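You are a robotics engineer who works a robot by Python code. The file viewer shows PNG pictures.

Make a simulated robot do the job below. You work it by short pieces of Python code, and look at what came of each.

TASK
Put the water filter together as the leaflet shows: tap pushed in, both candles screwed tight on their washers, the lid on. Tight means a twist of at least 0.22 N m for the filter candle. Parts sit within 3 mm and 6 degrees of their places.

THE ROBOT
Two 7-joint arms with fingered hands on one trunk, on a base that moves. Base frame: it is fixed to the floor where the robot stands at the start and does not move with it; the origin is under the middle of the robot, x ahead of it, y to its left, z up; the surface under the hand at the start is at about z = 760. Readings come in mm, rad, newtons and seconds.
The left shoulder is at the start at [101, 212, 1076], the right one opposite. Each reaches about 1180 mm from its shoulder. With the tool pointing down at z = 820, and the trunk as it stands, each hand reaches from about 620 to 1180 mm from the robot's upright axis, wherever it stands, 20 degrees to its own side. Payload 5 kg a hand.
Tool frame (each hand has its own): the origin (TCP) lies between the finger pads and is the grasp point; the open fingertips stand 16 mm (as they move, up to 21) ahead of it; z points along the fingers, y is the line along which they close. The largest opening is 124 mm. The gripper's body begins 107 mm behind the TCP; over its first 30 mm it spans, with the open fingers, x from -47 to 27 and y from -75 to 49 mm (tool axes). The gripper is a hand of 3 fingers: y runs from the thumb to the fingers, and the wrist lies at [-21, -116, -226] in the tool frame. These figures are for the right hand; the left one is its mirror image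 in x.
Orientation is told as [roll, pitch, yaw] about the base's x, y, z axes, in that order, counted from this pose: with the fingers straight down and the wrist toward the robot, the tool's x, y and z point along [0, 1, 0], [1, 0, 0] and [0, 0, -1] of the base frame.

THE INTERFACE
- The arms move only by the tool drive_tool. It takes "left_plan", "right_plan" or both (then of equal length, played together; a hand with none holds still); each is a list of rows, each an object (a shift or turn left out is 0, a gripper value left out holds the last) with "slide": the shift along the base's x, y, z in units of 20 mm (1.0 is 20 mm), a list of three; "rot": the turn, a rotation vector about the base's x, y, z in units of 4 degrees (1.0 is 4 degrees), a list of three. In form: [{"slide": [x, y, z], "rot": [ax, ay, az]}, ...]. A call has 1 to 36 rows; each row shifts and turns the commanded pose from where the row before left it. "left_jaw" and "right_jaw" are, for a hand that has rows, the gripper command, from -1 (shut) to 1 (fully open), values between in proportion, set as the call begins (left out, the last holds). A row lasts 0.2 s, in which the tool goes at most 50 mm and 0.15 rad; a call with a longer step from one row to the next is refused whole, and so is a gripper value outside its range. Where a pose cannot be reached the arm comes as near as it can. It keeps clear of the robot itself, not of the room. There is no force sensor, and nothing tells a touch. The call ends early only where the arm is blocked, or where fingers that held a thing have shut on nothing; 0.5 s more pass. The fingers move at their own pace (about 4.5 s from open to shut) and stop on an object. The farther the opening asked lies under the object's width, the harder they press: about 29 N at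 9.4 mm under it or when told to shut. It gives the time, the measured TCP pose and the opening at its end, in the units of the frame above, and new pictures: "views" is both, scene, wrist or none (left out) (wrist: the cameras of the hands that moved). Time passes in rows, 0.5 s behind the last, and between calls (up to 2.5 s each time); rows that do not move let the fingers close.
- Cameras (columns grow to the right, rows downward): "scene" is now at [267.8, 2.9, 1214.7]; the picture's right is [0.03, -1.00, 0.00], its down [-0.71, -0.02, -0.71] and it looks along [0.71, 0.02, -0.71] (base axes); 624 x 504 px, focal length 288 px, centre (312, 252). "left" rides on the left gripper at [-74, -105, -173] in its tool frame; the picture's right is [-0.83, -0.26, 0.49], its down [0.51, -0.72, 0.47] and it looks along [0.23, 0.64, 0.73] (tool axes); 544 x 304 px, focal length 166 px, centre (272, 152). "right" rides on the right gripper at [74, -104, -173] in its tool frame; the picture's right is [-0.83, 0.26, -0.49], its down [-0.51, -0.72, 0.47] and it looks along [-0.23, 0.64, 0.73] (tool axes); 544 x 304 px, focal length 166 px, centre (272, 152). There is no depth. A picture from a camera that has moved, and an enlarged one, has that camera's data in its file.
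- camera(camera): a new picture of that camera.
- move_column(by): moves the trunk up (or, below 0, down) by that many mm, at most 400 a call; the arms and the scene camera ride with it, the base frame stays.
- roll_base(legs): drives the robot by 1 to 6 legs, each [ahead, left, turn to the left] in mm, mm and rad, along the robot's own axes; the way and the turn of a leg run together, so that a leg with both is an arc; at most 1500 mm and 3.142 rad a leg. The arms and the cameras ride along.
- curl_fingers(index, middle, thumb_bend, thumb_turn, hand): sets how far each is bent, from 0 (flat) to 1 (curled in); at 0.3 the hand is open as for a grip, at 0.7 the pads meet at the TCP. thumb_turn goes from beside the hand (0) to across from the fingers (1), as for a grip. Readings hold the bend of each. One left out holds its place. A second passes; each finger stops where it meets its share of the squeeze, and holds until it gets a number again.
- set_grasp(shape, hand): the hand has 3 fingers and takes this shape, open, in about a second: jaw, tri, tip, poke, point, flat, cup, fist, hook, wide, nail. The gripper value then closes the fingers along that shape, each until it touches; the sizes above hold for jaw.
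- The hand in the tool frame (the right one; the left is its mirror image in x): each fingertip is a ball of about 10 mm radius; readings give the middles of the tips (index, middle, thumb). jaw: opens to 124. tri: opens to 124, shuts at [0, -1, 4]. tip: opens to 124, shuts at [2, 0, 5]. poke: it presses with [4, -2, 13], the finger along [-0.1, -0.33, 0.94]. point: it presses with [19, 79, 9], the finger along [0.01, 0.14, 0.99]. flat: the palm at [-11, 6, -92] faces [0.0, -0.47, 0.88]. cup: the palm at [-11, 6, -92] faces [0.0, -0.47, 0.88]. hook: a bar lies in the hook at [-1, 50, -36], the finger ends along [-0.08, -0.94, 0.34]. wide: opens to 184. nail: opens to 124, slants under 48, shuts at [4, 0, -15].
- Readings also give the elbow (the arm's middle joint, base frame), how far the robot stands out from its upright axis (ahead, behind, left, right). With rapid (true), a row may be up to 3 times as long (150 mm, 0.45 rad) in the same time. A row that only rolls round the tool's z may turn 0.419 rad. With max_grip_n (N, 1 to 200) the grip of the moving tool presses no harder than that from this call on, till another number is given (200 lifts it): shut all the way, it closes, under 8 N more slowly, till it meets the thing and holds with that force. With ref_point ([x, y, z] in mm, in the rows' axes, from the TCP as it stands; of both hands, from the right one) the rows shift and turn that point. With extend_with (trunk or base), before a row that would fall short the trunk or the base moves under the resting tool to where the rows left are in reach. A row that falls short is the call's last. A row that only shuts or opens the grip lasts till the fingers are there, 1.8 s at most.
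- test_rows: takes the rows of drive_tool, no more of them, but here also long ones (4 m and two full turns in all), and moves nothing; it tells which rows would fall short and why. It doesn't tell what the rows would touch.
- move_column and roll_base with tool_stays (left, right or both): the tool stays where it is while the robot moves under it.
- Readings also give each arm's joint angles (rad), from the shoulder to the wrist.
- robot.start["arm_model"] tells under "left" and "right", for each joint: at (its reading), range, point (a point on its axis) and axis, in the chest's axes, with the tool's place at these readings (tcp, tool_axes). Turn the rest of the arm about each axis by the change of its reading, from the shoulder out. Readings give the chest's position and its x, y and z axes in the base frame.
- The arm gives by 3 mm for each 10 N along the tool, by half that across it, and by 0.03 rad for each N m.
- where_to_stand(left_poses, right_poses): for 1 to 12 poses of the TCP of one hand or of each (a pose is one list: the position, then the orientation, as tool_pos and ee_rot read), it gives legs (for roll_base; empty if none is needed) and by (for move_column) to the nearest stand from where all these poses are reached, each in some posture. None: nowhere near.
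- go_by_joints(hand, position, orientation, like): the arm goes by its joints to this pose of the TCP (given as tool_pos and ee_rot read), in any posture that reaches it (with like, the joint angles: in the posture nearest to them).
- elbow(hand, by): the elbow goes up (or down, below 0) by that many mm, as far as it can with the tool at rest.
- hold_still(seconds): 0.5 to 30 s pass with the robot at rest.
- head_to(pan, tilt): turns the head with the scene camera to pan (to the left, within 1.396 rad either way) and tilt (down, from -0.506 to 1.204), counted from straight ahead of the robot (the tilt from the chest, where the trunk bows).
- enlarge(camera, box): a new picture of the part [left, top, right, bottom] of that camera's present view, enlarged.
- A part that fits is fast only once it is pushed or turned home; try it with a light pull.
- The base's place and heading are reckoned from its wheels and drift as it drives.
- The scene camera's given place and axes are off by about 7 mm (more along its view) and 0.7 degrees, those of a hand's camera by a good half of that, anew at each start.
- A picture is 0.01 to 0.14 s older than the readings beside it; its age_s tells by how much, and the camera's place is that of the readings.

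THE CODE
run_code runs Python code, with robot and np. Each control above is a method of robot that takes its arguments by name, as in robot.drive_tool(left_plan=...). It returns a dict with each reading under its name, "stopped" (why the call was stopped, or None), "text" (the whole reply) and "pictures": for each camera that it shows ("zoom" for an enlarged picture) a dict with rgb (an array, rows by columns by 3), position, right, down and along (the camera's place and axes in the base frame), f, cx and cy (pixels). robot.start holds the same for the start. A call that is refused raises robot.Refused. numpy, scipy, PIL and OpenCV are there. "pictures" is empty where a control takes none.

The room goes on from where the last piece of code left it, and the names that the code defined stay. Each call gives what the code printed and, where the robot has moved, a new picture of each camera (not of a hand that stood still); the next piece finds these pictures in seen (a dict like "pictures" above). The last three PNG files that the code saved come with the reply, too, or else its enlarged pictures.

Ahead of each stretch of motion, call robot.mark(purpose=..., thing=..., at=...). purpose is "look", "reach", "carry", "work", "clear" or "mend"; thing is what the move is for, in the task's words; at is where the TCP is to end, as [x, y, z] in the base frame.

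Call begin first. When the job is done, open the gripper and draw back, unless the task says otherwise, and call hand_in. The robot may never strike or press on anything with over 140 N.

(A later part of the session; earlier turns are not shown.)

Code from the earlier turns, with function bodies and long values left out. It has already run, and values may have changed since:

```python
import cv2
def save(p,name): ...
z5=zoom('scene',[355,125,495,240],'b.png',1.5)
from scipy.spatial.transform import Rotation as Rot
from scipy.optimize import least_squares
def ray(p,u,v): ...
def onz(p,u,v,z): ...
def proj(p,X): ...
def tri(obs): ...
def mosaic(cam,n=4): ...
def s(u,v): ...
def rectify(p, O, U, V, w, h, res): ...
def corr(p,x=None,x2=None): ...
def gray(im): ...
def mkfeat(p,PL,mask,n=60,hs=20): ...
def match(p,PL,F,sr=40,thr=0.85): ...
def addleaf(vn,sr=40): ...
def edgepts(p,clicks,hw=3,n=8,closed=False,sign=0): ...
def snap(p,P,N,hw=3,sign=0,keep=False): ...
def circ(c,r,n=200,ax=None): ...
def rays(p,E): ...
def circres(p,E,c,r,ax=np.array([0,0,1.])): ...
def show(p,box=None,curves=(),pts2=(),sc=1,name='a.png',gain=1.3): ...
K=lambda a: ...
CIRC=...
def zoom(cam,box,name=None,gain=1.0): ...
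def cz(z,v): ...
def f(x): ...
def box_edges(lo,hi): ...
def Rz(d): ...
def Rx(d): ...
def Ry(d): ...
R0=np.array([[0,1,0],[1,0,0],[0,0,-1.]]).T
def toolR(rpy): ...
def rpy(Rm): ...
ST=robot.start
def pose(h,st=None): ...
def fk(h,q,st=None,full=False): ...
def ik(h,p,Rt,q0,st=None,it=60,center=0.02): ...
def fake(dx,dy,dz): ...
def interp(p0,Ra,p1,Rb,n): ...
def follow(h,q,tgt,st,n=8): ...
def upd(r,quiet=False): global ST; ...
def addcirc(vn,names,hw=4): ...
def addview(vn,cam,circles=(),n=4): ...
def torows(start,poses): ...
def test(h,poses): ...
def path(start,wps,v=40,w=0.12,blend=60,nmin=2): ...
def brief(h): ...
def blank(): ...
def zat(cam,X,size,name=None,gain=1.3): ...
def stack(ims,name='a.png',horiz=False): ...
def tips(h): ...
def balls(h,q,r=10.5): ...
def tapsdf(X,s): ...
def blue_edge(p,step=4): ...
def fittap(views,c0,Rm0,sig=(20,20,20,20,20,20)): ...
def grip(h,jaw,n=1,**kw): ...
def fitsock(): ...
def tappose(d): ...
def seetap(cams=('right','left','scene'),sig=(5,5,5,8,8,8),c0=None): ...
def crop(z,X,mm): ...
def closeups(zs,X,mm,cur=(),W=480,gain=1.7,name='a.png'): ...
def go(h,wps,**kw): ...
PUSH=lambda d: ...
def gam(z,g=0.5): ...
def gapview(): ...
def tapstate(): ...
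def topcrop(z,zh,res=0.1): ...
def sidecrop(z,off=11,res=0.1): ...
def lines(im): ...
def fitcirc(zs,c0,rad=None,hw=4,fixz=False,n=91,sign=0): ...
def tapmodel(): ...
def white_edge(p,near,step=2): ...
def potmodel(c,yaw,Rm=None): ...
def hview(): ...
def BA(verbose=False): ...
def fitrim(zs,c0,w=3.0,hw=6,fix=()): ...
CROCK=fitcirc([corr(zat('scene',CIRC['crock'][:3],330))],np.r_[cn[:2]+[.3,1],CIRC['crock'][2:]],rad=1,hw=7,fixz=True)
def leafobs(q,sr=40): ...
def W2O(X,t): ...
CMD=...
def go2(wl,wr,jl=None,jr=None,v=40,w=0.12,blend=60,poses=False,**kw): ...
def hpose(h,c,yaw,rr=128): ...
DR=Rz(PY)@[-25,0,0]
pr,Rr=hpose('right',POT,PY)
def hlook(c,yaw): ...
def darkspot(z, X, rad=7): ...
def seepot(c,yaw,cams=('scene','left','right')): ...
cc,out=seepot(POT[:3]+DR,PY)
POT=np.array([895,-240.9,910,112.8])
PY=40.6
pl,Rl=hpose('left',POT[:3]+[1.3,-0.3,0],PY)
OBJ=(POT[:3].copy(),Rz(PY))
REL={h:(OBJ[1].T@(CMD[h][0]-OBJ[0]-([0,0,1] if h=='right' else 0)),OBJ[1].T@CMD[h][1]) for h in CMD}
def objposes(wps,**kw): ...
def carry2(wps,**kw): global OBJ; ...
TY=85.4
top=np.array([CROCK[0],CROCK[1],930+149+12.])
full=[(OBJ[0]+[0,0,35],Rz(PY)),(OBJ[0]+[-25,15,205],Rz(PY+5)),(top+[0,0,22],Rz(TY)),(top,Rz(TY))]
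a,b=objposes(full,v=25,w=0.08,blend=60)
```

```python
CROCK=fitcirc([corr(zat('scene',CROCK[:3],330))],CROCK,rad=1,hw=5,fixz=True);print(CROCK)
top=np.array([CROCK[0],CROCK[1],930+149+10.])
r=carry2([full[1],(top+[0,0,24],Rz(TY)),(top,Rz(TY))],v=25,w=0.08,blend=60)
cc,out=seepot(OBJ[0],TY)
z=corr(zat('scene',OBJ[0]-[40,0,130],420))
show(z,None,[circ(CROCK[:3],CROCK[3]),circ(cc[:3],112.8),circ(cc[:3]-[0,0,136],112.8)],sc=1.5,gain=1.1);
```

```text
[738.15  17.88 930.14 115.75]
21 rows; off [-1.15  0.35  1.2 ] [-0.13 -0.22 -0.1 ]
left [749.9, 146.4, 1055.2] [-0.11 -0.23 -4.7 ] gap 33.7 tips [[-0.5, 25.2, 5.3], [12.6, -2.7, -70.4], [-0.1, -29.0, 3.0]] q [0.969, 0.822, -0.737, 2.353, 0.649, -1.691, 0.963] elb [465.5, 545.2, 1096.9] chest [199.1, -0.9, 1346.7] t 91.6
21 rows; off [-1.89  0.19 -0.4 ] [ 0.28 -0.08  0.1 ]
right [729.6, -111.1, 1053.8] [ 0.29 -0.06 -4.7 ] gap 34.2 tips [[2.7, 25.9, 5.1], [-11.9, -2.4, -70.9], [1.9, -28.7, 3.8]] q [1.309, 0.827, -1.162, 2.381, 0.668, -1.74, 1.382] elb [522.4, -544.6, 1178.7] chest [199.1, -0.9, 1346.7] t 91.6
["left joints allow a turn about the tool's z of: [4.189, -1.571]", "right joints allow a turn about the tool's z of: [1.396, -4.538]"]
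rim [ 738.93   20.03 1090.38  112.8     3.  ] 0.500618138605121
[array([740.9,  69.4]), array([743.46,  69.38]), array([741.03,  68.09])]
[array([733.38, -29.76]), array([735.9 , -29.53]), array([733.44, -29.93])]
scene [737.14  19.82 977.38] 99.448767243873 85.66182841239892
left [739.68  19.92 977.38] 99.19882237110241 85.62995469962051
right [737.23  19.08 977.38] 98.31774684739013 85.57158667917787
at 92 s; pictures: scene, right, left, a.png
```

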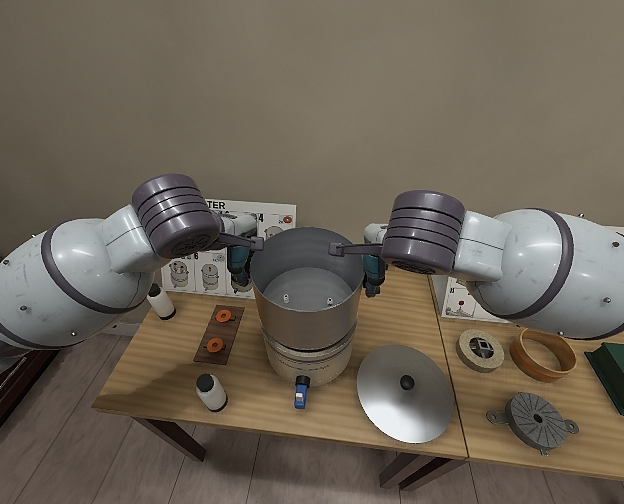

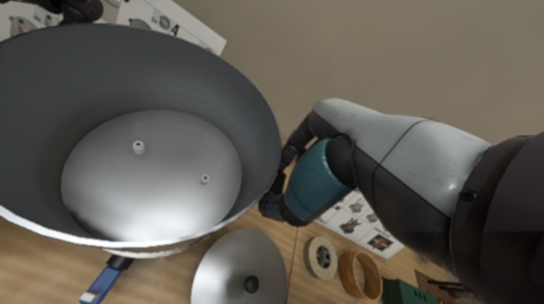

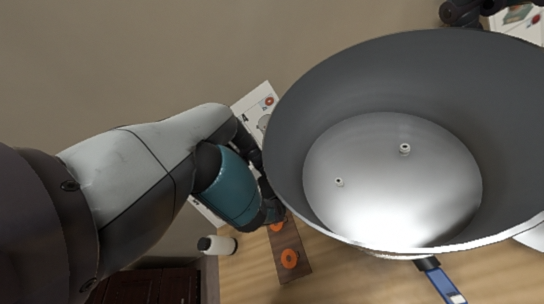

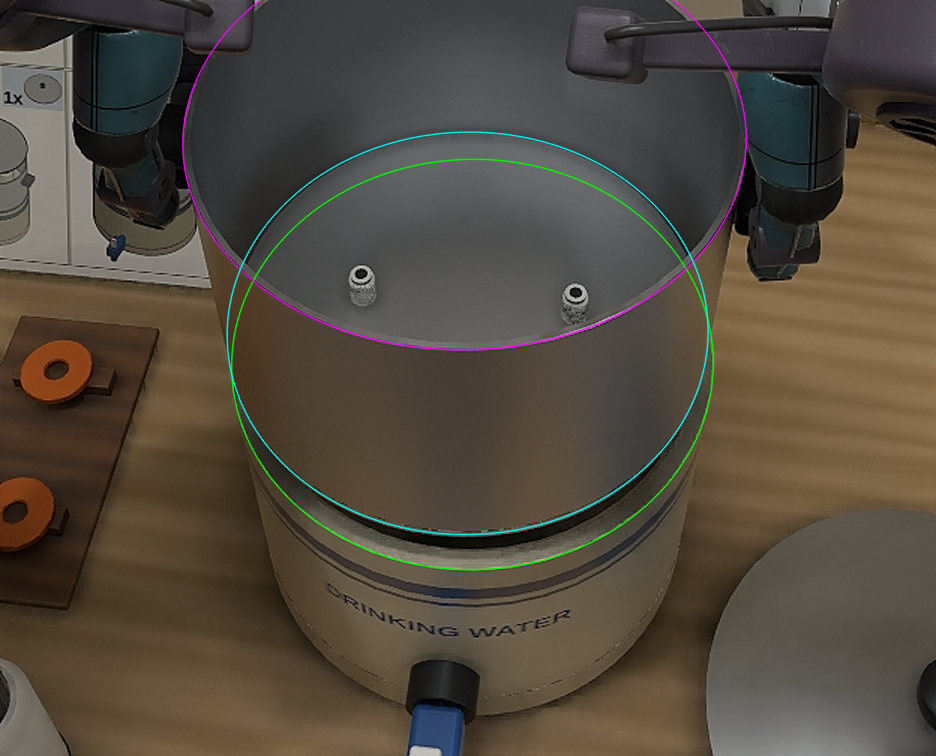

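```python
def oncyl(q,u,v,c,r):
    o,d=ray(q,u,v);a=d[:2]@d[:2];b=2*d[:2]@(o[:2]-c[:2]);c_=(o[:2]-c[:2])@(o[:2]-c[:2])-r*r
    return o+d*(-b-np.sqrt(b*b-4*a*c_))/(2*a)
print(oncyl(z,468/1.5,547/1.5,np.array([737.6,19.8]),112.8),oncyl(z,468/1.5,531/1.5,np.array([737.6,19.8]),112.8))
print(oncyl(cz(z5,'s0'),290,469,np.array([911,-228.9]),112.8),oncyl(cz(z5,'s0'),290,462,np.array([911,-228.9]),112.8))
c1=OBJ[0]+[0.4,-1.9,0]
r=carry2([(c1-[0,0,5],Rz(85.2)),(c1-[0,0,18],Rz(85.2))],v=3,blend=2)
cc,out=seepot(OBJ[0]+[0,2,1],TY)
z=corr(zat('scene',OBJ[0]-[70,0,150],300))
show(z,None,[],sc=1.3,gain=1.1);
```

```text
[624.88  15.6  946.02] [624.88  15.48 960.18]
[ 798.33 -234.31  771.82] [ 798.27 -233.    776.78]
9 rows; off [ 0.31 -0.21  0.5 ] [-0.18 -0.1   0.1 ]
left [752.2, 143.9, 1036.5] [-0.17 -0.11 -4.7 ] gap 33.7 tips [[-0.5, 25.2, 5.3], [12.6, -2.7, -70.4], [-0.1, -29.0, 3.0]] q [0.942, 0.819, -0.754, 2.34, 0.614, -1.663, 0.962] elb [458.0, 542.1, 1088.6] chest [199.1, -0.7, 1346.7] t 93.7
9 rows; off [-2.04  0.97  0.1 ] [ 0.22 -0.13 -0.1 ]
right [729.4, -112.2, 1036.3] [ 0.23 -0.11 -5.1 ] gap 34.1 tips [[2.7, 25.9, 5.1], [-11.9, -2.4, -70.9], [1.1, -28.5, 4.5]] q [1.279, 0.834, -1.176, 2.374, 0.63, -1.719, 1.388] elb [515.2, -548.7, 1169.1] chest [199.1, -0.7, 1346.7] t 93.7
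["left joints allow a turn about the tool's z of: [4.189, -1.571]", "right joints allow a turn about the tool's z of: [1.396, -4.538]"]
rim [ 740.15   17.52 1071.7   112.8     3.  ] 0.41363625860112346
[array([742.24,  66.87]), array([743.63,  68.01]), array([743.15,  66.43])]
[array([734.14, -32.35]), array([735.61, -30.2 ]), array([734.86, -32.09])]
scene [738.19  17.26 958.7 ] 99.55163286419682 85.3298863170646
left [739.62  18.9  958.7 ] 98.54033007364654 85.3324478290353
right [739.01  17.17 958.7 ] 98.87427502112367 85.1923983017958
at 94 s; pictures: scene, right, left, a.png
```

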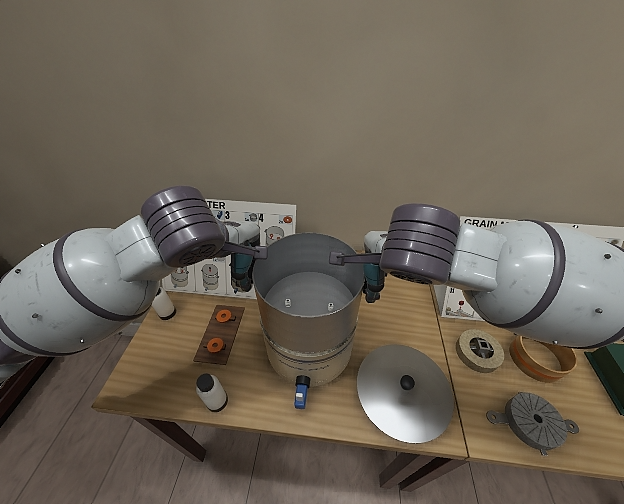

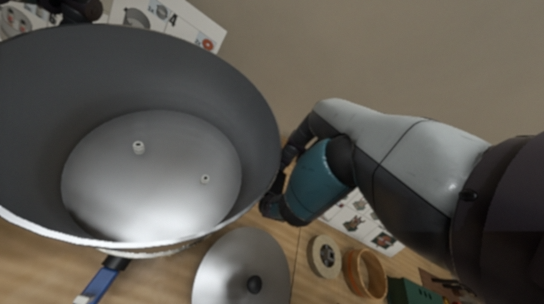

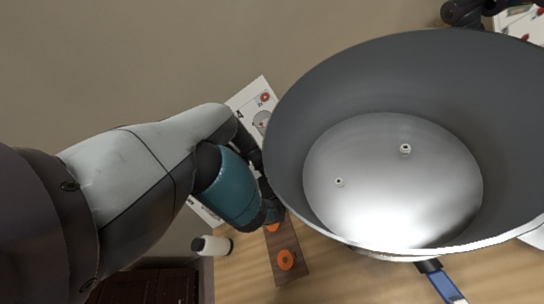

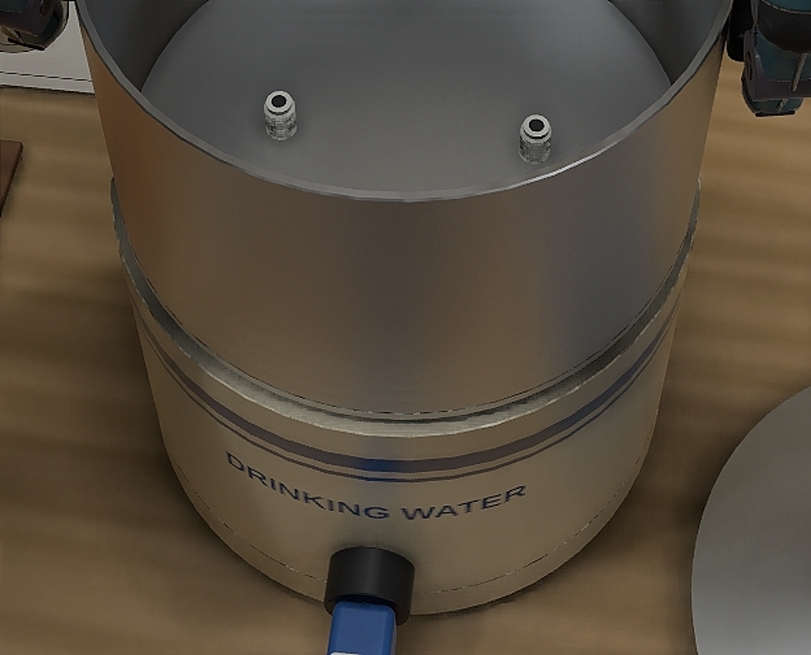

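```python
r=carry2([(OBJ[0]-[0.4,0,8],Rz(85.2))],v=3)
cc,out=seepot(OBJ[0]+[0,2,3],TY)
z=corr(zat('scene',OBJ[0]-[70,0,142],300))
show(z,None,[],sc=1.3,gain=1.1);
```

```text
5 rows; off [ 0.51 -0.31  2.9 ] [-0.15 -0.45  0.16]
left [752.0, 143.8, 1030.9] [-0.11 -0.46 -4.64] gap 33.9 tips [[-0.5, 26.2, 5.5], [12.6, -2.7, -70.4], [0.6, -28.0, 3.1]] q [0.93, 0.822, -0.756, 2.337, 0.604, -1.649, 0.962] elb [453.1, 544.4, 1086.9] chest [198.3, -1.5, 1347.3] t 95.0
5 rows; off [-0.34  0.37  3.4 ] [ 0.33 -0.2  -0.21]
right [730.7, -112.8, 1031.6] [ 0.34 -0.17 -5.21] gap 34.5 tips [[2.7, 25.9, 5.1], [-11.9, -2.4, -70.9], [0.5, -27.7, 4.0]] q [1.269, 0.834, -1.182, 2.368, 0.618, -1.71, 1.388] elb [513.9, -547.6, 1168.2] chest [198.3, -1.5, 1347.3] t 95.0
["left joints allow a turn about the tool's z of: [4.189, -1.571]", "right joints allow a turn about the tool's z of: [1.396, -4.538]"]
rim [ 736.51   16.94 1068.3   112.8     3.  ] 0.7200972782696436
[array([741.97,  66.43]), array([743.4 ,  67.52]), array([742.19,  65.02])]
[array([733.77, -32.79]), array([735.15, -30.68]), array([733.92, -33.69])]
scene [737.87  16.82 955.3 ] 99.5600641810432 85.2746791289628
left [739.27  18.42 955.3 ] 98.54823508114562 85.1956500602032
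right [738.05  15.66 955.3 ] 99.05634421547792 85.21146242357447
at 95 s; pictures: scene, right, left, a.png
```

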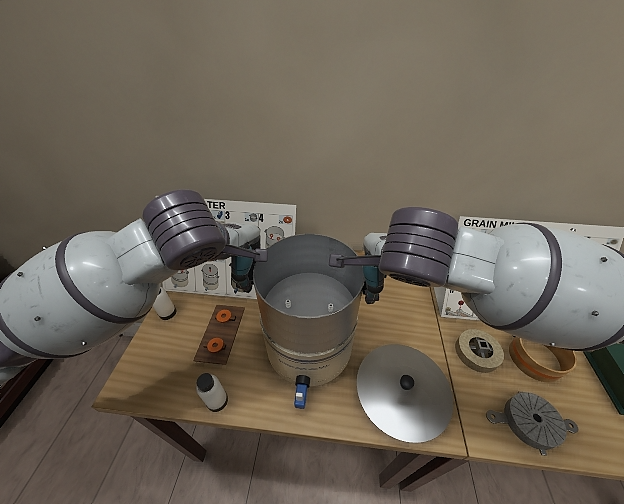

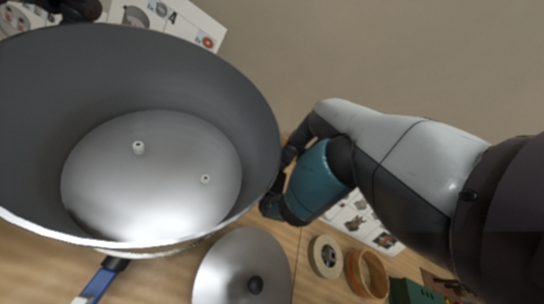

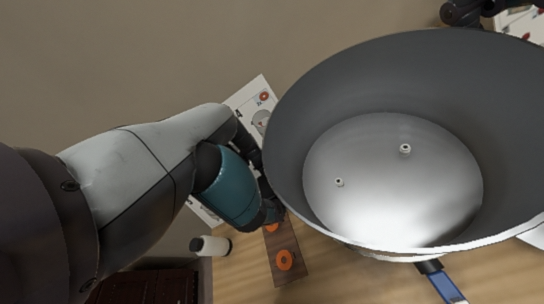

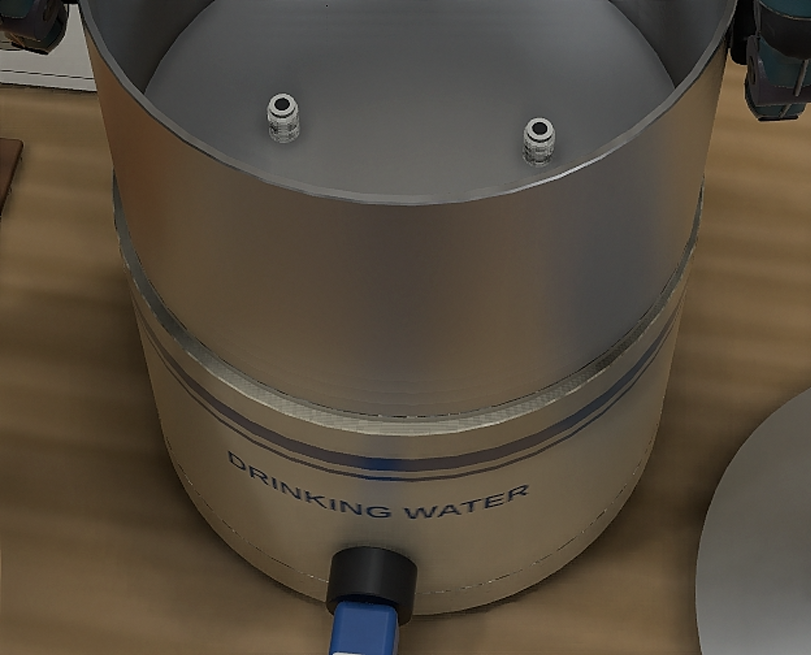

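```python
W1,W2=CIRC['w1'].copy(),CIRC['w2'].copy();print(W1,W2)
RW=Rz(-5)@R0
pl,Rl=CMD['left'];pr,Rr=CMD['right']
robot.mark(purpose='clear',thing='upper pot',at=[770,-255,1130])
r=go2([(pl+[0,0,2.5],Rl)]*3,[(pr+[0,0,2.5],Rr)]*3,-0.1,-0.1,poses=True)
if min(ST['left_finger_gap'],ST['right_finger_gap'])>45:
    r=go2([(pl+[2,35,3],Rl),(np.array([722,262,985.]),RW)],[(pr+[-2,-30,12],Rr),(np.array([770,-255,1130.]),Rr)],v=25,blend=15)
    robot.mark(purpose='reach',thing='washer',at=list(W1[:3]))
    upd(robot.set_grasp(shape='tri',hand='left'),True);brief('left')
zs=[corr(zat(k_,W1[:3],110)) for k_ in ('scene','left')]
print(fitcirc(zs,W1,hw=8),fitcirc(zs[:1],W1,hw=8,fixz=True),fitcirc(zs[1:],W1,hw=8,fixz=True))
closeups(zs,W1[:3],70,[circ(W1[:3],W1[3]),circ(W1[:3],7.2),circ(W1[:3]-[0,0,4.5],W1[3])],gain=1.1)
```

```text
[717.73 270.9  781.41  20.93] [809.44 270.83 780.98  20.92]
3 rows; off [ 1.01 -0.11  1.5 ] [ 0.03 -0.29  0.1 ]
left [752.5, 144.0, 1032.0] [ 0.06 -0.29 -4.7 ] gap 45.0 tips [[0.7, 32.7, 5.0], [12.7, -3.6, -68.4], [0.2, -35.0, 2.8]] q [0.934, 0.82, -0.757, 2.337, 0.604, -1.655, 0.962] elb [454.8, 541.2, 1084.9] chest [198.9, -0.8, 1346.2] t 96.0
3 rows; off [-1.94 -0.33 -1.1 ] [ 0.22 -0.13 -0.21]
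right [729.1, -113.5, 1029.6] [ 0.23 -0.11 -5.21] gap 46.3 tips [[0.5, 33.4, 4.2], [-12.3, -4.3, -67.4], [1.4, -34.7, 4.6]] q [1.267, 0.836, -1.182, 2.372, 0.616, -1.712, 1.389] elb [512.3, -546.8, 1168.2] chest [198.9, -0.8, 1346.2] t 96.0
["left joints allow a turn about the tool's z of: [4.189, -1.571]", "right joints allow a turn about the tool's z of: [1.396, -4.538]"]
[721.07 273.   775.66  21.03] [718.1  270.68 781.41  20.9 ] [720.41 271.56 781.41  20.9 ]
at 96 s; pictures: scene, right, left, a.png
```

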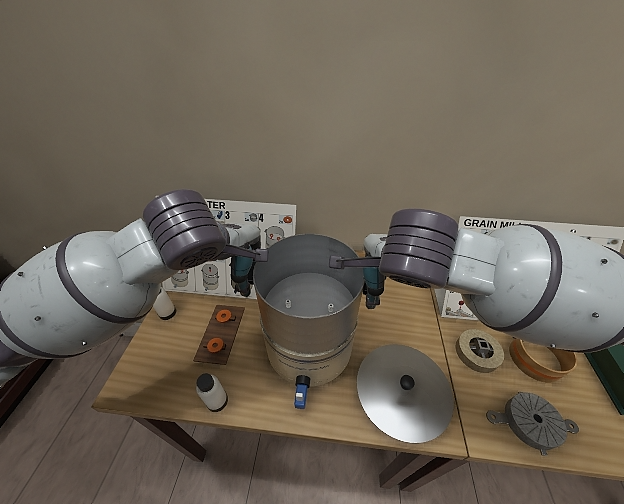

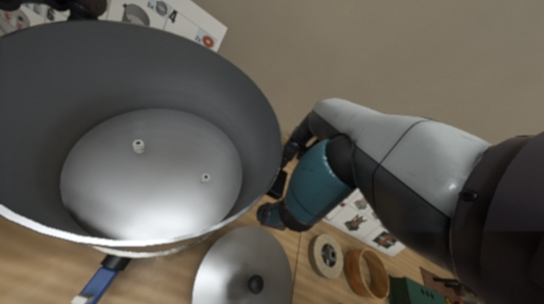

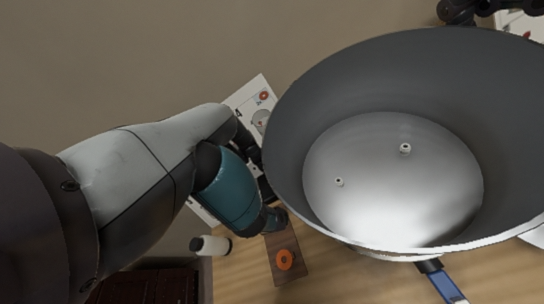

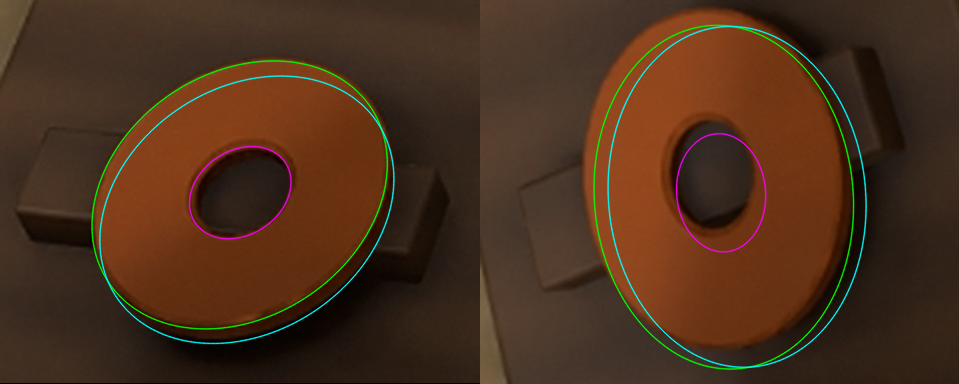

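```python
r=go2([(pl+[2,35,3],Rl),(np.array([722,262,985.]),RW)],[(pr+[-2,-30,12],Rr),(np.array([770,-255,1130.]),Rr)],v=25,blend=15)
robot.mark(purpose='reach',thing='washer',at=list(W1[:3]))
upd(robot.set_grasp(shape='tri',hand='left'),True);brief('left')
r=go('left',[(W1[:3]+[0,0,45],RW)],jaw=0.0,v=20)
zs=[corr(zat(k_,W1[:3]+[0,0,20],170)) for k_ in ('scene','left')]
print(fitcirc(zs[:1],W1,hw=6,fixz=True),fitcirc(zs[1:],W1,hw=8,fixz=True))
stack([show(gam(z,.7),None,[circ(W1[:3],W1[3])]+balls('left',z,9.5),sc=s_,name=None,gain=1.1) for z,s_ in zip(zs,(1,1.65))],horiz=True)
```

```text
10 rows; off [0.1 0.3 0.3] [ 0.03 -0.29  0.3 ]
left [722.1, 262.3, 985.3] [ 0.06 -0.29 -4.7 ] gap 54.6 tips [[0.7, 38.1, 5.2], [12.8, -4.9, -57.5], [0.2, -38.9, 3.4]] q [0.684, 1.159, -0.634, 2.36, 0.67, -1.306, 0.929] elb [333.2, 641.1, 1161.9] chest [198.6, -0.9, 1346.6] t 98.5
10 rows; off [-1.1  0.6  0.2] [ 0.33 -0.14 -0.21]
right [768.9, -254.4, 1130.2] [ 0.34 -0.11 -5.21] gap 55.6 tips [[0.5, 37.0, 5.2], [-13.7, -5.3, -57.0], [0.3, -39.0, 4.2]] q [1.365, 1.136, -1.0, 2.313, 0.925, -1.534, 1.14] elb [425.4, -637.2, 1256.4] chest [198.6, -0.9, 1346.6] t 98.5
["left joints allow a turn about the tool's z of: [4.014, -0.873]", "right joints allow a turn about the tool's z of: [1.745, -4.189]"]
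left [722.3, 262.2, 985.4] [ 0.06 -0.29 -4.7 ] gap 119.6 tips [[-11.7, 70.9, 4.0], [12.8, 63.5, 6.2], [-0.7, -71.8, 2.1]] q [0.686, 1.157, -0.634, 2.36, 0.67, -1.307, 0.929] elb [338.4, 638.4, 1162.2] chest [198.8, -0.8, 1346.6] t 99.4
10 rows; off [ 0.17 -1.5  -0.21] [ 0.04 -0.18  0.3 ]
left [717.9, 269.4, 826.2] [ 0.06 -0.17 -4.7 ] gap 61.2 tips [[-12.6, 39.8, 4.6], [13.6, 41.0, 3.9], [-0.2, -41.6, 4.0]] q [0.49, 1.086, -0.738, 2.183, 0.394, -1.068, 0.955] elb [305.8, 617.2, 1105.8] chest [199.1, -0.8, 1346.1] t 101.9
["left joints allow a turn about the tool's z of: [4.014, -1.222]"]
[718.   270.63 781.41  20.86] [718.43 270.13 781.41  20.76]
at 102 s; pictures: scene, right, left, a.png
```

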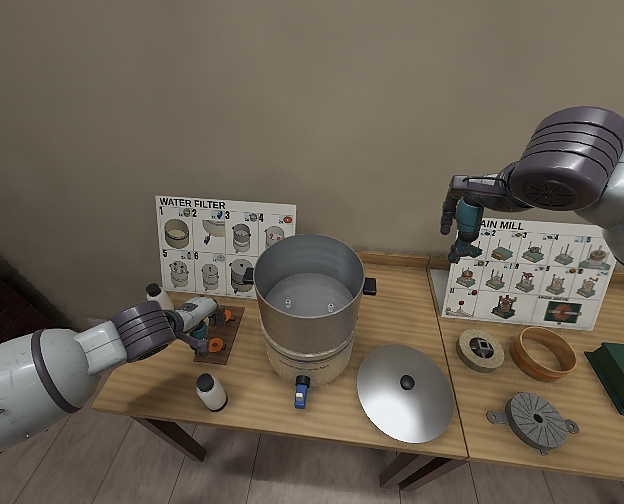

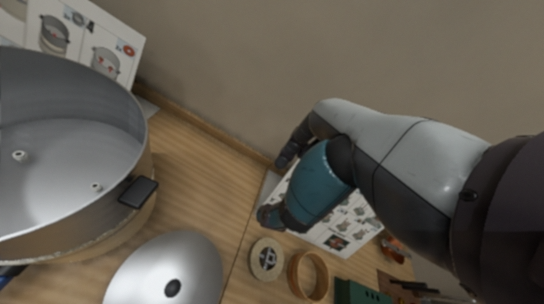

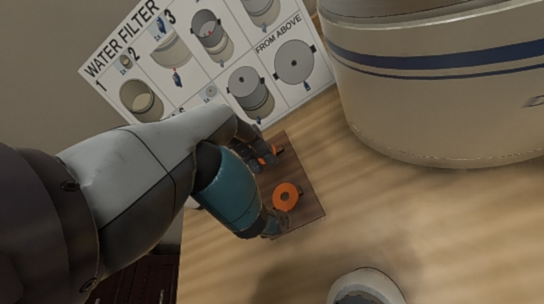

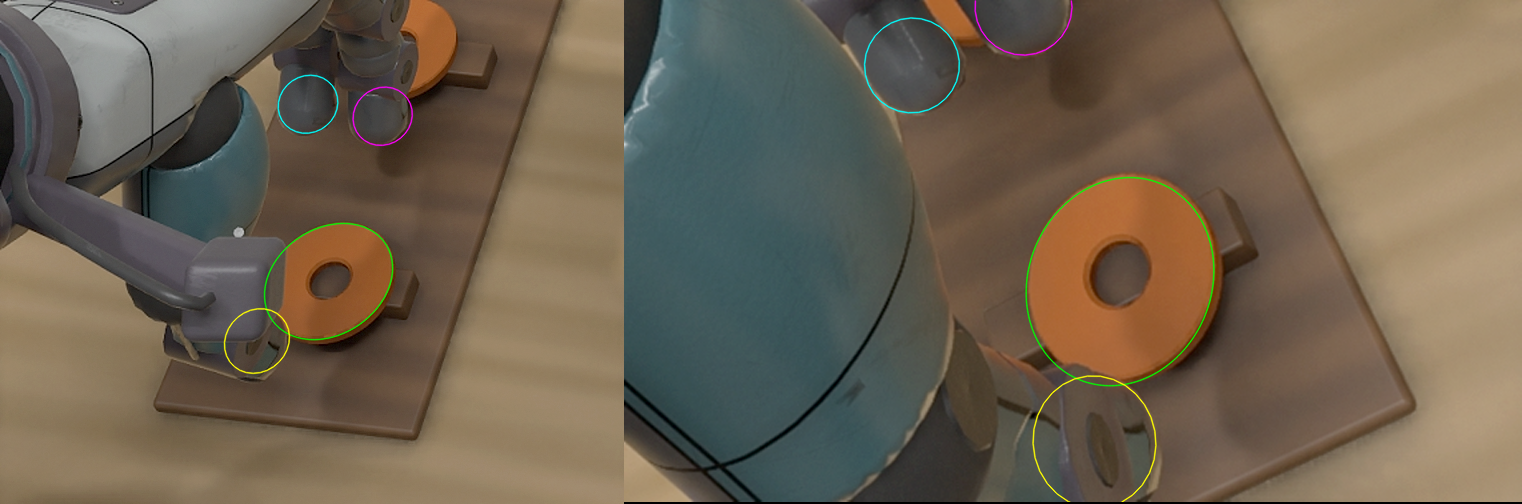

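```python
pw=np.array([718.1,271.0,782.5])
r=go('left',[(pw,RW)],v=14)
def wlook(X,sz=130,cams=('scene','left'),cur=()):
    zs=[corr(zat(k_,X,sz)) for k_ in cams]
    stack([show(gam(z,.7),None,list(cur),sc=(1 if z['cam']=='scene' else 1.3),name=None,gain=1.1) for z in zs],horiz=True);return zs
zs=wlook(W1[:3]);c=fitcirc(zs[1:],W1,rad=1,hw=10,fixz=True);print(c)
def orange(z,X): 
    u,v=proj(z,X);c=z['rgb'][int(v)-2:int(v)+3,int(u)-2:int(u)+3].reshape(-1,3).mean(0);return c[0]>1.7*c[1]
if abs(ST['left_tool_pos'][2]-pw[2])<3 and np.linalg.norm(c[:2]-pw[:2])<3 and orange(zs[1],W1[:3]+[0,-14,0]):
    r=grip('left',-1,n=2,max_grip_n=8)
zs=wlook(W1[:3],cur=[circ(W1[:3],W1[3])])
```

```text
6 rows; off [ 0.9 -0.6 -0.5] [ 0.04 -0.18  0.3 ]
left [719.0, 270.4, 782.0] [ 0.06 -0.17 -4.7 ] gap 61.3 tips [[-12.6, 39.8, 4.6], [13.6, 41.0, 3.9], [-0.2, -41.6, 4.0]] q [0.454, 1.04, -0.756, 2.11, 0.332, -1.009, 0.951] elb [299.5, 609.7, 1087.3] chest [199.1, -0.7, 1346.1] t 103.5
["left joints allow a turn about the tool's z of: [4.014, -2.269]"]
[718.29 270.33 781.41  20.93]
left [719.0, 270.1, 782.4] [ 0.06 -0.29 -4.7 ] gap 34.0 tips [[-12.1, 23.3, 5.4], [12.7, 25.7, 4.2], [0.2, -30.3, 2.5]] q [0.454, 1.04, -0.756, 2.11, 0.33, -1.009, 0.951] elb [299.5, 609.7, 1087.3] chest [199.0, -0.8, 1346.1] t 105.5
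["left joints allow a turn about the tool's z of: [4.014, -2.269]"]
at 106 s; pictures: scene, left, a.png
```

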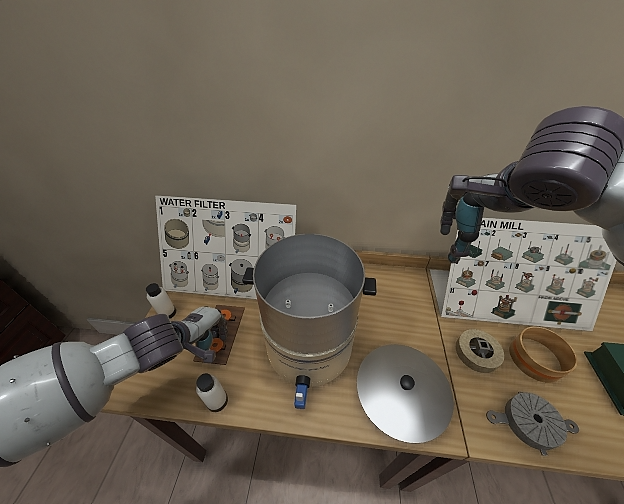

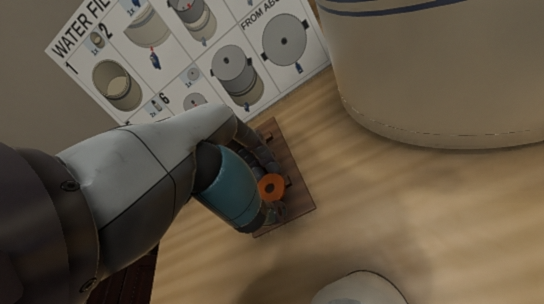

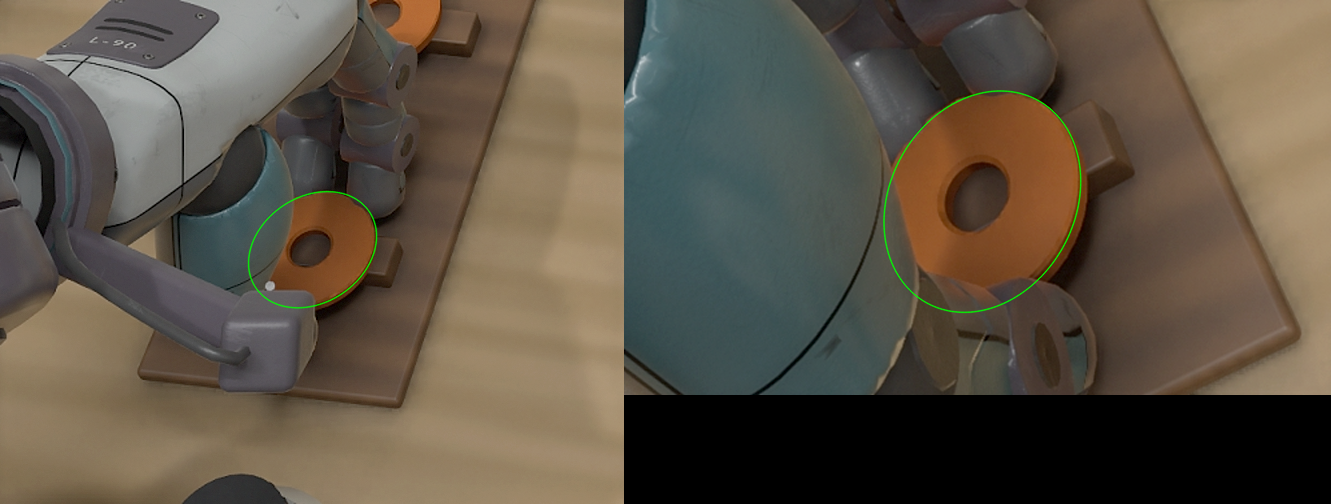

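```python
STUB={}
for n,X in (('L',np.array([742,66.4,954.])),('R',np.array([733.8,-32.8,954.]))):
    zz=[corr(zat(k_,X,100)) for k_ in ('scene','right')];STUB[n],e=tri([(z,*darkspot(z,X)) for z in zz]);print(n,STUB[n],e,onz(zz[0],*darkspot(zz[0],X),954))
    STUB[n]=onz(zz[0],*darkspot(zz[0],X),954)
def washer_in_hand(zrel=1.0):
    p0,Rt=pose('left');X=p0+Rt@[0,-.5,zrel];z=corr(zat('left',X,100))
    c=fitcirc([z],np.r_[X,20.9],rad=1,hw=10,fixz=True);return Rt.T@(c[:3]-p0),z
WH,z=washer_in_hand();print(WH)
def wpose(n,h): return STUB[n]+[0,0,h]-RW@WH,RW   # h: washer's top over the stub's top
pt,_=wpose('R',22)
wps=[(pw+[0,0,40],RW),(np.array([724,255,1130.]),RW),(np.r_[pt[:2],1130],RW),(pt,RW)]
test('left',wps+[wpose('R',-3)])
robot.mark(purpose='carry',thing='washer',at=list(wpose('R',-3)[0]))
r=go('left',wps,v=34,blend=75)
WH2,z=washer_in_hand();print(WH2)
def stubcheck(n):
    p0,Rt=pose('left');c=p0+Rt@WH
    zs=wlook((c+STUB[n])/2,130,('scene','left','right'),[circ(c,20.9),circ(STUB[n],5),np.array([c,c-[0,0,c[2]-954]])]);print('washer - stub',c-STUB[n]);return zs
zs=stubcheck('R')
```

```text
L [744.22  66.87 952.21] [0.06, 0.06] [743.01  66.69 954.  ]
R [735.98 -32.93 952.13] [0.11, 0.11] [734.77 -32.75 954.  ]
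[ 1.11 -0.98  1.  ]
every row is in reach
left fingertips at the last pose, as now bent (base frame): [[758.0, -48.0, 947.0], [762.0, -23.0, 947.0], [705.0, -31.0, 950.0]]
26 rows; off [1.44 0.24 1.9 ] [ 0.04 -0.18 -0.21]
left [737.1, -33.7, 978.9] [ 0.06 -0.17 -5.21] gap 34.8 tips [[-12.2, 25.4, 4.1], [13.0, 25.0, 4.9], [0.2, -30.3, 2.5]] q [1.312, 0.565, -1.367, 2.218, 0.511, -1.669, 1.389] elb [589.2, 435.1, 1133.9] chest [199.4, -0.8, 1345.9] t 111.2
["left joints allow a turn about the tool's z of: [4.363, -1.396]"]
[ 0.24 -2.55  0.99]
washer - stub [ 1.45  0.24 23.9 ]
at 111 s; pictures: scene, left
```

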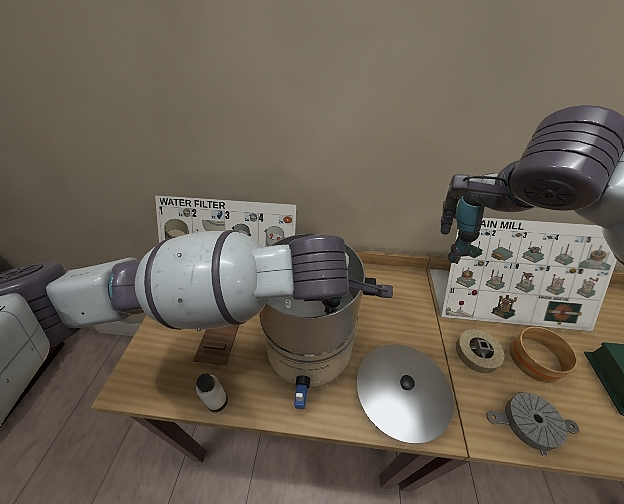

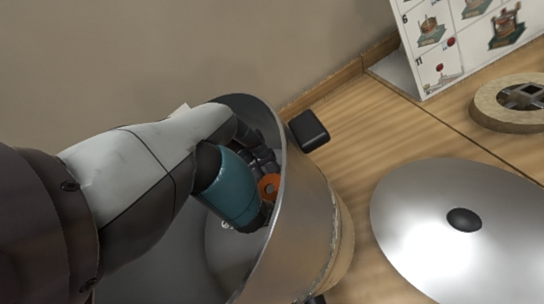

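```python
def orange_edge(p,step=2):
    im=cv2.GaussianBlur(p['rgb'].astype(np.float32),(0,0),0.7);R,G,B=im[...,0],im[...,1],im[...,2]
    m=((R>1.6*G)&(R>2.2*B)&(R>25)).astype(np.uint8);m=cv2.morphologyEx(m,cv2.MORPH_OPEN,np.ones((3,3)))
    cs,_=cv2.findContours(m,cv2.RETR_LIST,cv2.CHAIN_APPROX_NONE);out=[]
    for c in cs:
        if cv2.contourArea(c)<60: continue
        c=c[:,0].astype(float)+.5;t=np.roll(c,-3,0)-np.roll(c,3,0);N=np.stack([t[:,1],-t[:,0]],1);N/=np.linalg.norm(N,axis=1)[:,None]+1e-9
        out.append(snap(p,c[::step],N[::step],3))
    return np.vstack(out) if out else np.zeros((0,2))
def fitsdf(views,edge,sdf,c0,Rm0,sig,span=30,ds=0.4):
    D=[]
    for q in views:
        E=edge(q);q['E']=E
        if not len(E): continue
        d=rays(q,E);d/=np.linalg.norm(d,axis=1)[:,None]
        t=((c0-q['position'])@d.T)[:,None]+np.arange(-span,span,ds);D.append(q['position']+d[:,None]*t[...,None])
    D=np.vstack(D);x=np.zeros(6)
    for fs in (1.5,.6,0.25):
        def f(x):
            Rm=Rot.from_rotvec(np.radians(x[3:6])).as_matrix()@Rm0
            r=sdf((D-c0-x[:3])@Rm).min(1);s_=np.where(r>0,2*fs,min(fs,.4))
            return np.concatenate([np.sign(r)*s_*np.sqrt(np.log1p((r/s_)**2))/.5,x/sig])
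        x=least_squares(f,x,max_nfev=30).x
    print('inliers',round(np.mean(abs(f(x))<.6),2),'tilt',x[3:5])
    return c0+x[:3],Rot.from_rotvec(np.radians(x[3:6])).as_matrix()@Rm0
def wsdf(X):
    a=np.abs(np.hypot(X[...,0],X[...,1])-14)-6.6;b=np.abs(X[...,2]+2)-1.4
    return np.hypot(np.maximum(a,0),np.maximum(b,0))+np.minimum(np.maximum(a,b),0)-.6
def stubcheck(n,cams=('left','right')):
    p0,Rt=pose('left');c=p0+Rt@WH
    zs=[corr(zat(k_,(c+STUB[n])/2,130)) for k_ in cams]
    c,Rm=fitsdf(zs,orange_edge,wsdf,c,np.eye(3),np.array([3,3,3,5,5,1.]))
    print('washer',c,'- stub',c-STUB[n],'in hand',Rt.T@(c-p0),'vs cmd',c-CMD['left'][0])
    closeups([gam(z,.7) for z in zs],(c+STUB[n])/2,100,[circ(c,20.9,60,Rm[:,2]),circ(STUB[n],5),np.array([c,c-[0,0,c[2]-STUB[n][2]]])],W=600,gain=1.1)
    return c,Rm,zs
c,Rm,zs=stubcheck('R')
```

```text
inliers 0.54 tilt [-1.22  1.67]
washer [735.62 -32.38 977.45] - stub [ 0.85  0.37 23.45] in hand [ 1.18 -1.59  1.44] vs cmd [-0.03  1.56  0.45]
at 111 s; pictures: a.png
```

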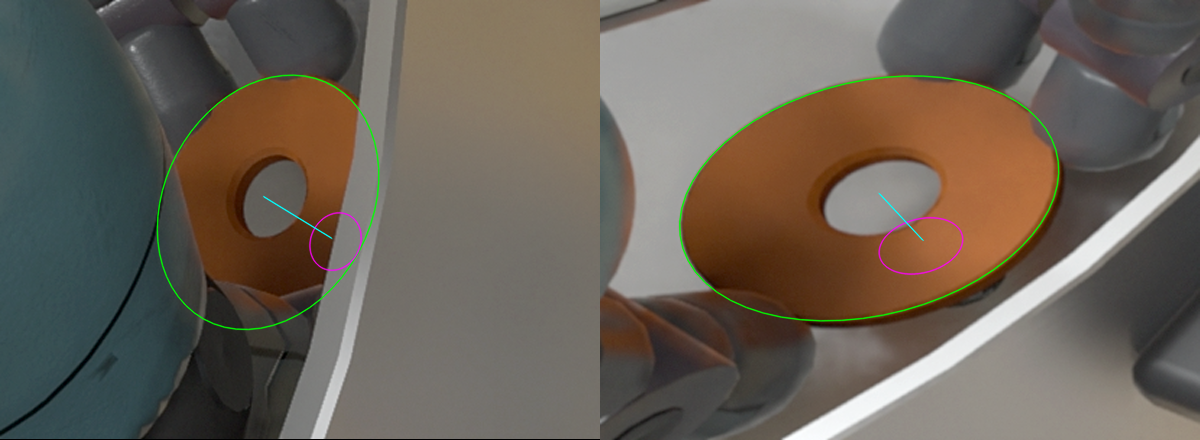

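```python
p0=CMD['left'][0]
r=go('left',[(p0+[0,-0.4,-20.5],RW)],v=8)
c,Rm,zs=stubcheck('R',('right',))
closeups([gam(zs[0],.7),gam(corr(zat('left',c,130)),.7)],c,70,[],W=600,gain=1.1)
```

```text
5 rows; off [-1.26  0.54  0.2 ] [ 0.04 -0.18 -0.21]
left [734.4, -33.8, 956.7] [ 0.06 -0.17 -5.21] gap 34.8 tips [[-12.2, 25.4, 4.1], [13.0, 25.0, 4.9], [0.2, -30.3, 2.5]] q [1.285, 0.569, -1.384, 2.206, 0.475, -1.644, 1.391] elb [584.2, 434.9, 1121.1] chest [199.2, -0.8, 1345.8] t 112.5
["left joints allow a turn about the tool's z of: [4.363, -1.396]"]
inliers 0.44 tilt [-11.9    0.41]
washer [728.11 -39.93 978.77] - stub [-6.66 -7.18 24.77] in hand [ -6.65  -5.64 -22.1 ] vs cmd [-7.54 -5.59 22.27]
at 113 s; pictures: scene, left, a.png
```

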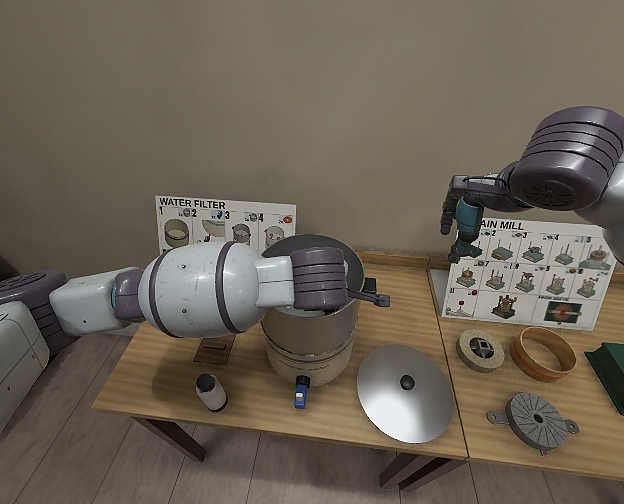

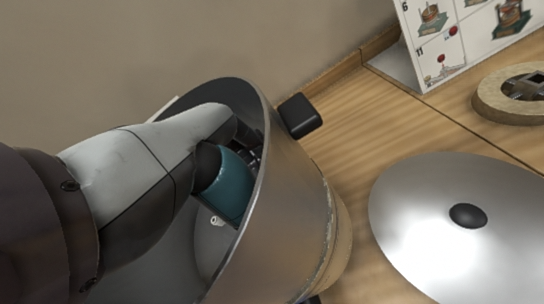

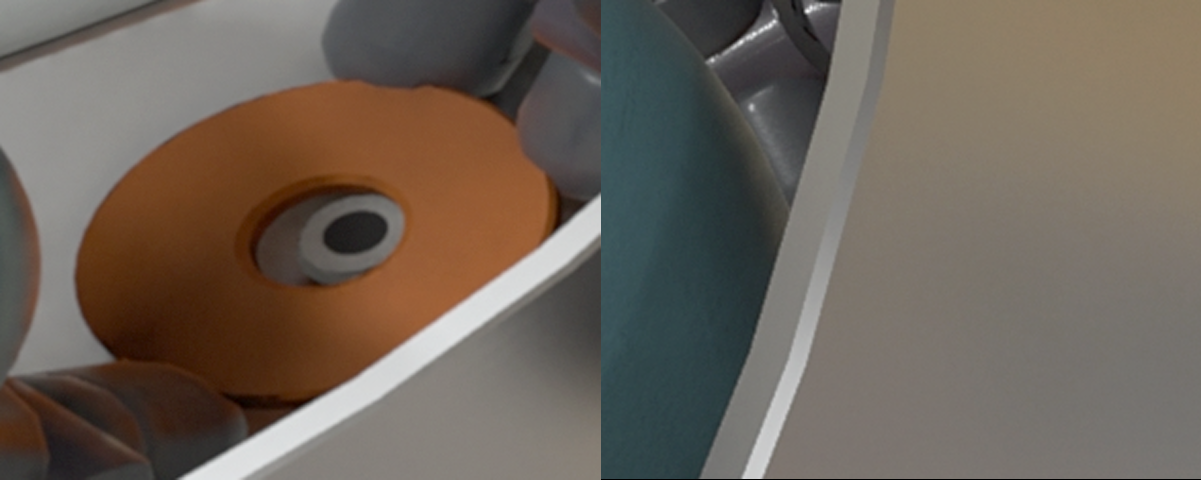

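```python
z=zs[0]
def wrel(z,n,zw):
    c,Rm=fitsdf([z],orange_edge,wsdf,np.r_[STUB[n][:2],zw],np.eye(3),np.array([3,3,.01,1,1,1.]))
    uv=darkspot(z,STUB[n],4)
    print(z['cam'],'washer',c,'stub',[onz(z,*uv,h_) for h_ in (952,954)])
wrel(z,'R',957)
zz=[corr(zat(k_,STUB['L'],100)) for k_ in ('left','right')];print(tri([(z,*darkspot(z,STUB['L'])) for z in zz]))
print(ST['right_tool_pos'],CMD['right'][0]);blank()
```

```text
inliers 0.44 tilt [-1.46 -0.17]
right washer [733.44 -32.54 957.  ] stub [array([735.51, -32.48, 952.  ]), array([735.12, -33.28, 954.  ])]
(array([749.98,  76.25, 946.2 ]), [2.1, 2.1])
[768.0, -255.3, 1129.1] [ 770. -255. 1130.]
at 113 s; pictures: a.png
```

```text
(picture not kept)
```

```python
p0=CMD['left'][0]
r=go('left',[(p0+[1.8,-0.3,0],RW),(p0+[1.8,-0.3,-5.5],RW)],v=2.5,blend=0.5)
z=corr(zat('right',STUB['R'],110));show(gam(z,.7),None,sc=1.3,gain=1.1);
```

```text
5 rows; off [-0.96 -0.06  1.3 ] [-0.03 -0.29 -0.21]
left [736.5, -34.7, 952.3] [ 0.   -0.29 -5.21] gap 34.8 tips [[-12.2, 25.4, 4.1], [13.0, 25.0, 4.9], [0.2, -30.3, 2.5]] q [1.279, 0.569, -1.386, 2.196, 0.468, -1.635, 1.388] elb [583.2, 435.3, 1123.5] chest [199.3, -0.8, 1345.8] t 113.8
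["left joints allow a turn about the tool's z of: [4.363, -1.396]"]
at 114 s; pictures: scene, left, a.png
```

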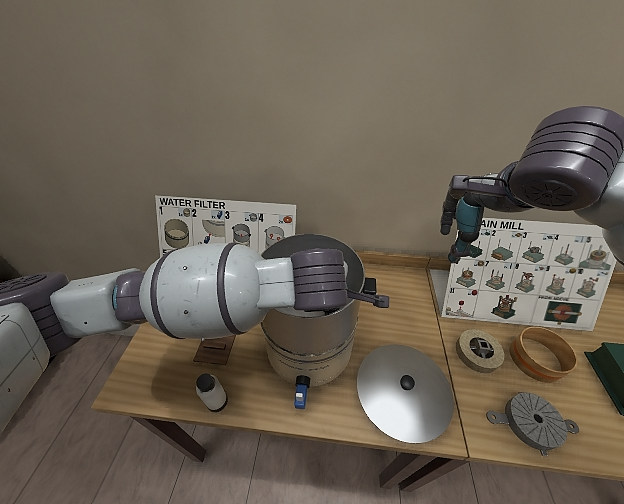

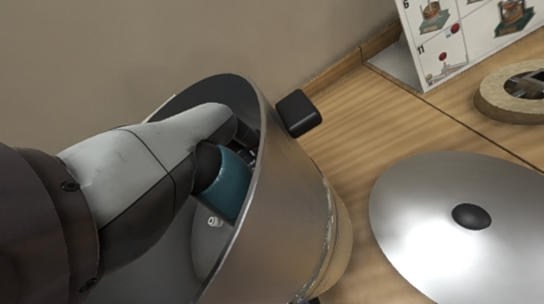

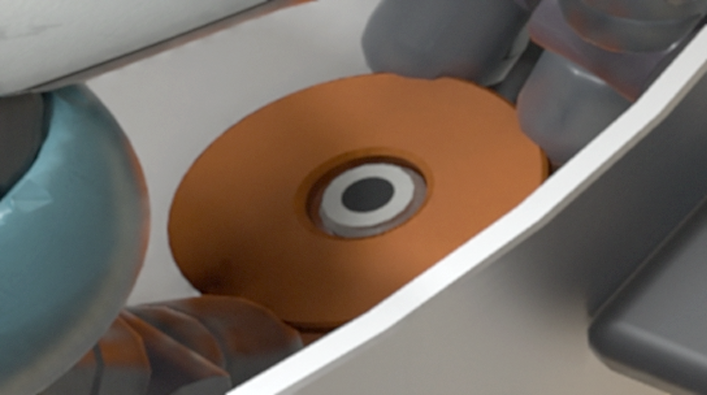

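```python
p0=CMD['left'][0]
r=go('left',[(p0+[0.3,0,-2.8],RW)],v=4)
robot.mark(purpose='clear',thing='washer',at=list(p0+[0,0,170]))
r=grip('left',-0.15)
z=corr(zat('right',STUB['R'],110));show(gam(z,.7),None,sc=1.3,gain=1.1);
```

```text
3 rows; off [ 0.54 -1.06  2.9 ] [-0.02 -0.17 -0.21]
left [738.3, -35.7, 951.1] [ 0.   -0.17 -5.21] gap 35.2 tips [[-12.2, 25.4, 4.1], [13.0, 25.0, 4.9], [0.2, -30.3, 2.5]] q [1.276, 0.567, -1.388, 2.19, 0.466, -1.63, 1.386] elb [578.5, 434.5, 1120.5] chest [199.0, -0.9, 1345.8] t 114.5
["left joints allow a turn about the tool's z of: [4.363, -1.396]"]
left [738.7, -35.2, 950.8] [-0.06 -0.23 -5.16] gap 56.0 tips [[-12.1, 35.3, 5.3], [12.7, 36.1, 5.2], [-0.4, -40.5, 3.0]] q [1.276, 0.567, -1.386, 2.19, 0.464, -1.63, 1.386] elb [581.8, 436.3, 1120.4] chest [199.0, -0.8, 1345.8] t 116.2
["left joints allow a turn about the tool's z of: [4.363, -1.396]"]
at 116 s; pictures: scene, left, a.png
```

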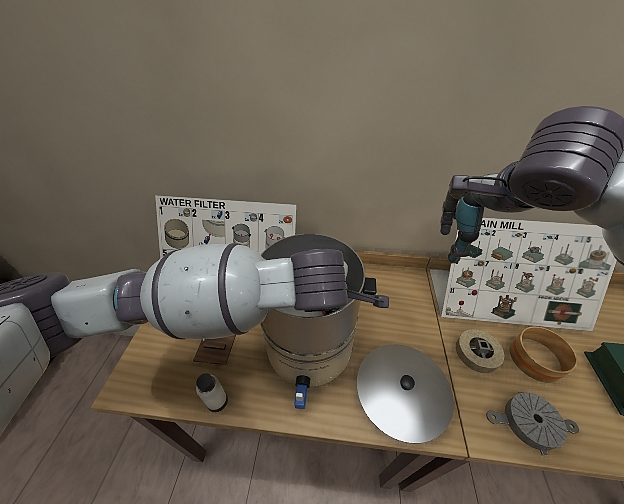

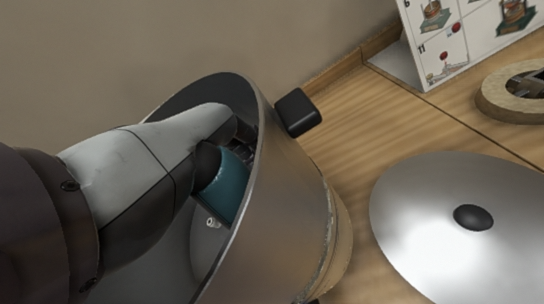

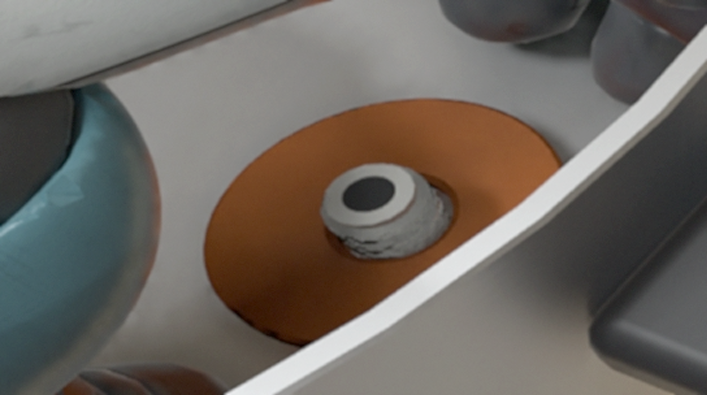

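```python
p0=CMD['left'][0];CMD_R_STUB=p0.copy()
robot.mark(purpose='reach',thing='washer',at=list(W2[:3]))
r=go('left',[(np.r_[p0[:2]+[0,5],1130],RW),(np.array([807,268,1130.]),RW),(W2[:3]+[0,0,30],RW)],jaw=-0.03,v=38,blend=75)
zs=[corr(zat(k_,W2[:3]+[0,0,10],130)) for k_ in ('scene','left')]
print(fitcirc(zs[:1],W2,hw=6,fixz=True),fitcirc(zs[1:],W2,hw=8,fixz=True))
z=corr(zat('scene',(STUB['R']+STUB['L'])/2,170))
stack([show(gam(zs[1],.7),None,[circ(W2[:3],W2[3])],name=None,gain=1.1,sc=1.3),show(z,None,[circ(np.r_[STUB['R'][:2]+[1,0],940],20.9)],name=None)],horiz=True)
```

```text
24 rows; off [ 0.56 -2.23  1.82] [-0.07 -0.11 -0.16]
left [810.0, 268.6, 812.8] [-0.06 -0.11 -5.16] gap 58.3 tips [[-11.4, 40.4, 5.0], [13.3, 40.0, 4.8], [-0.4, -39.8, 3.0]] q [0.965, 1.066, -1.194, 1.967, 0.485, -0.949, 1.033] elb [397.7, 610.6, 1148.3] chest [198.9, -0.8, 1346.4] t 121.6
["left joints allow a turn about the tool's z of: [3.84, -2.094]"]
[809.66 270.7  780.98  20.95] [810.16 270.73 780.98  20.91]
at 122 s; pictures: scene, left, a.png
```

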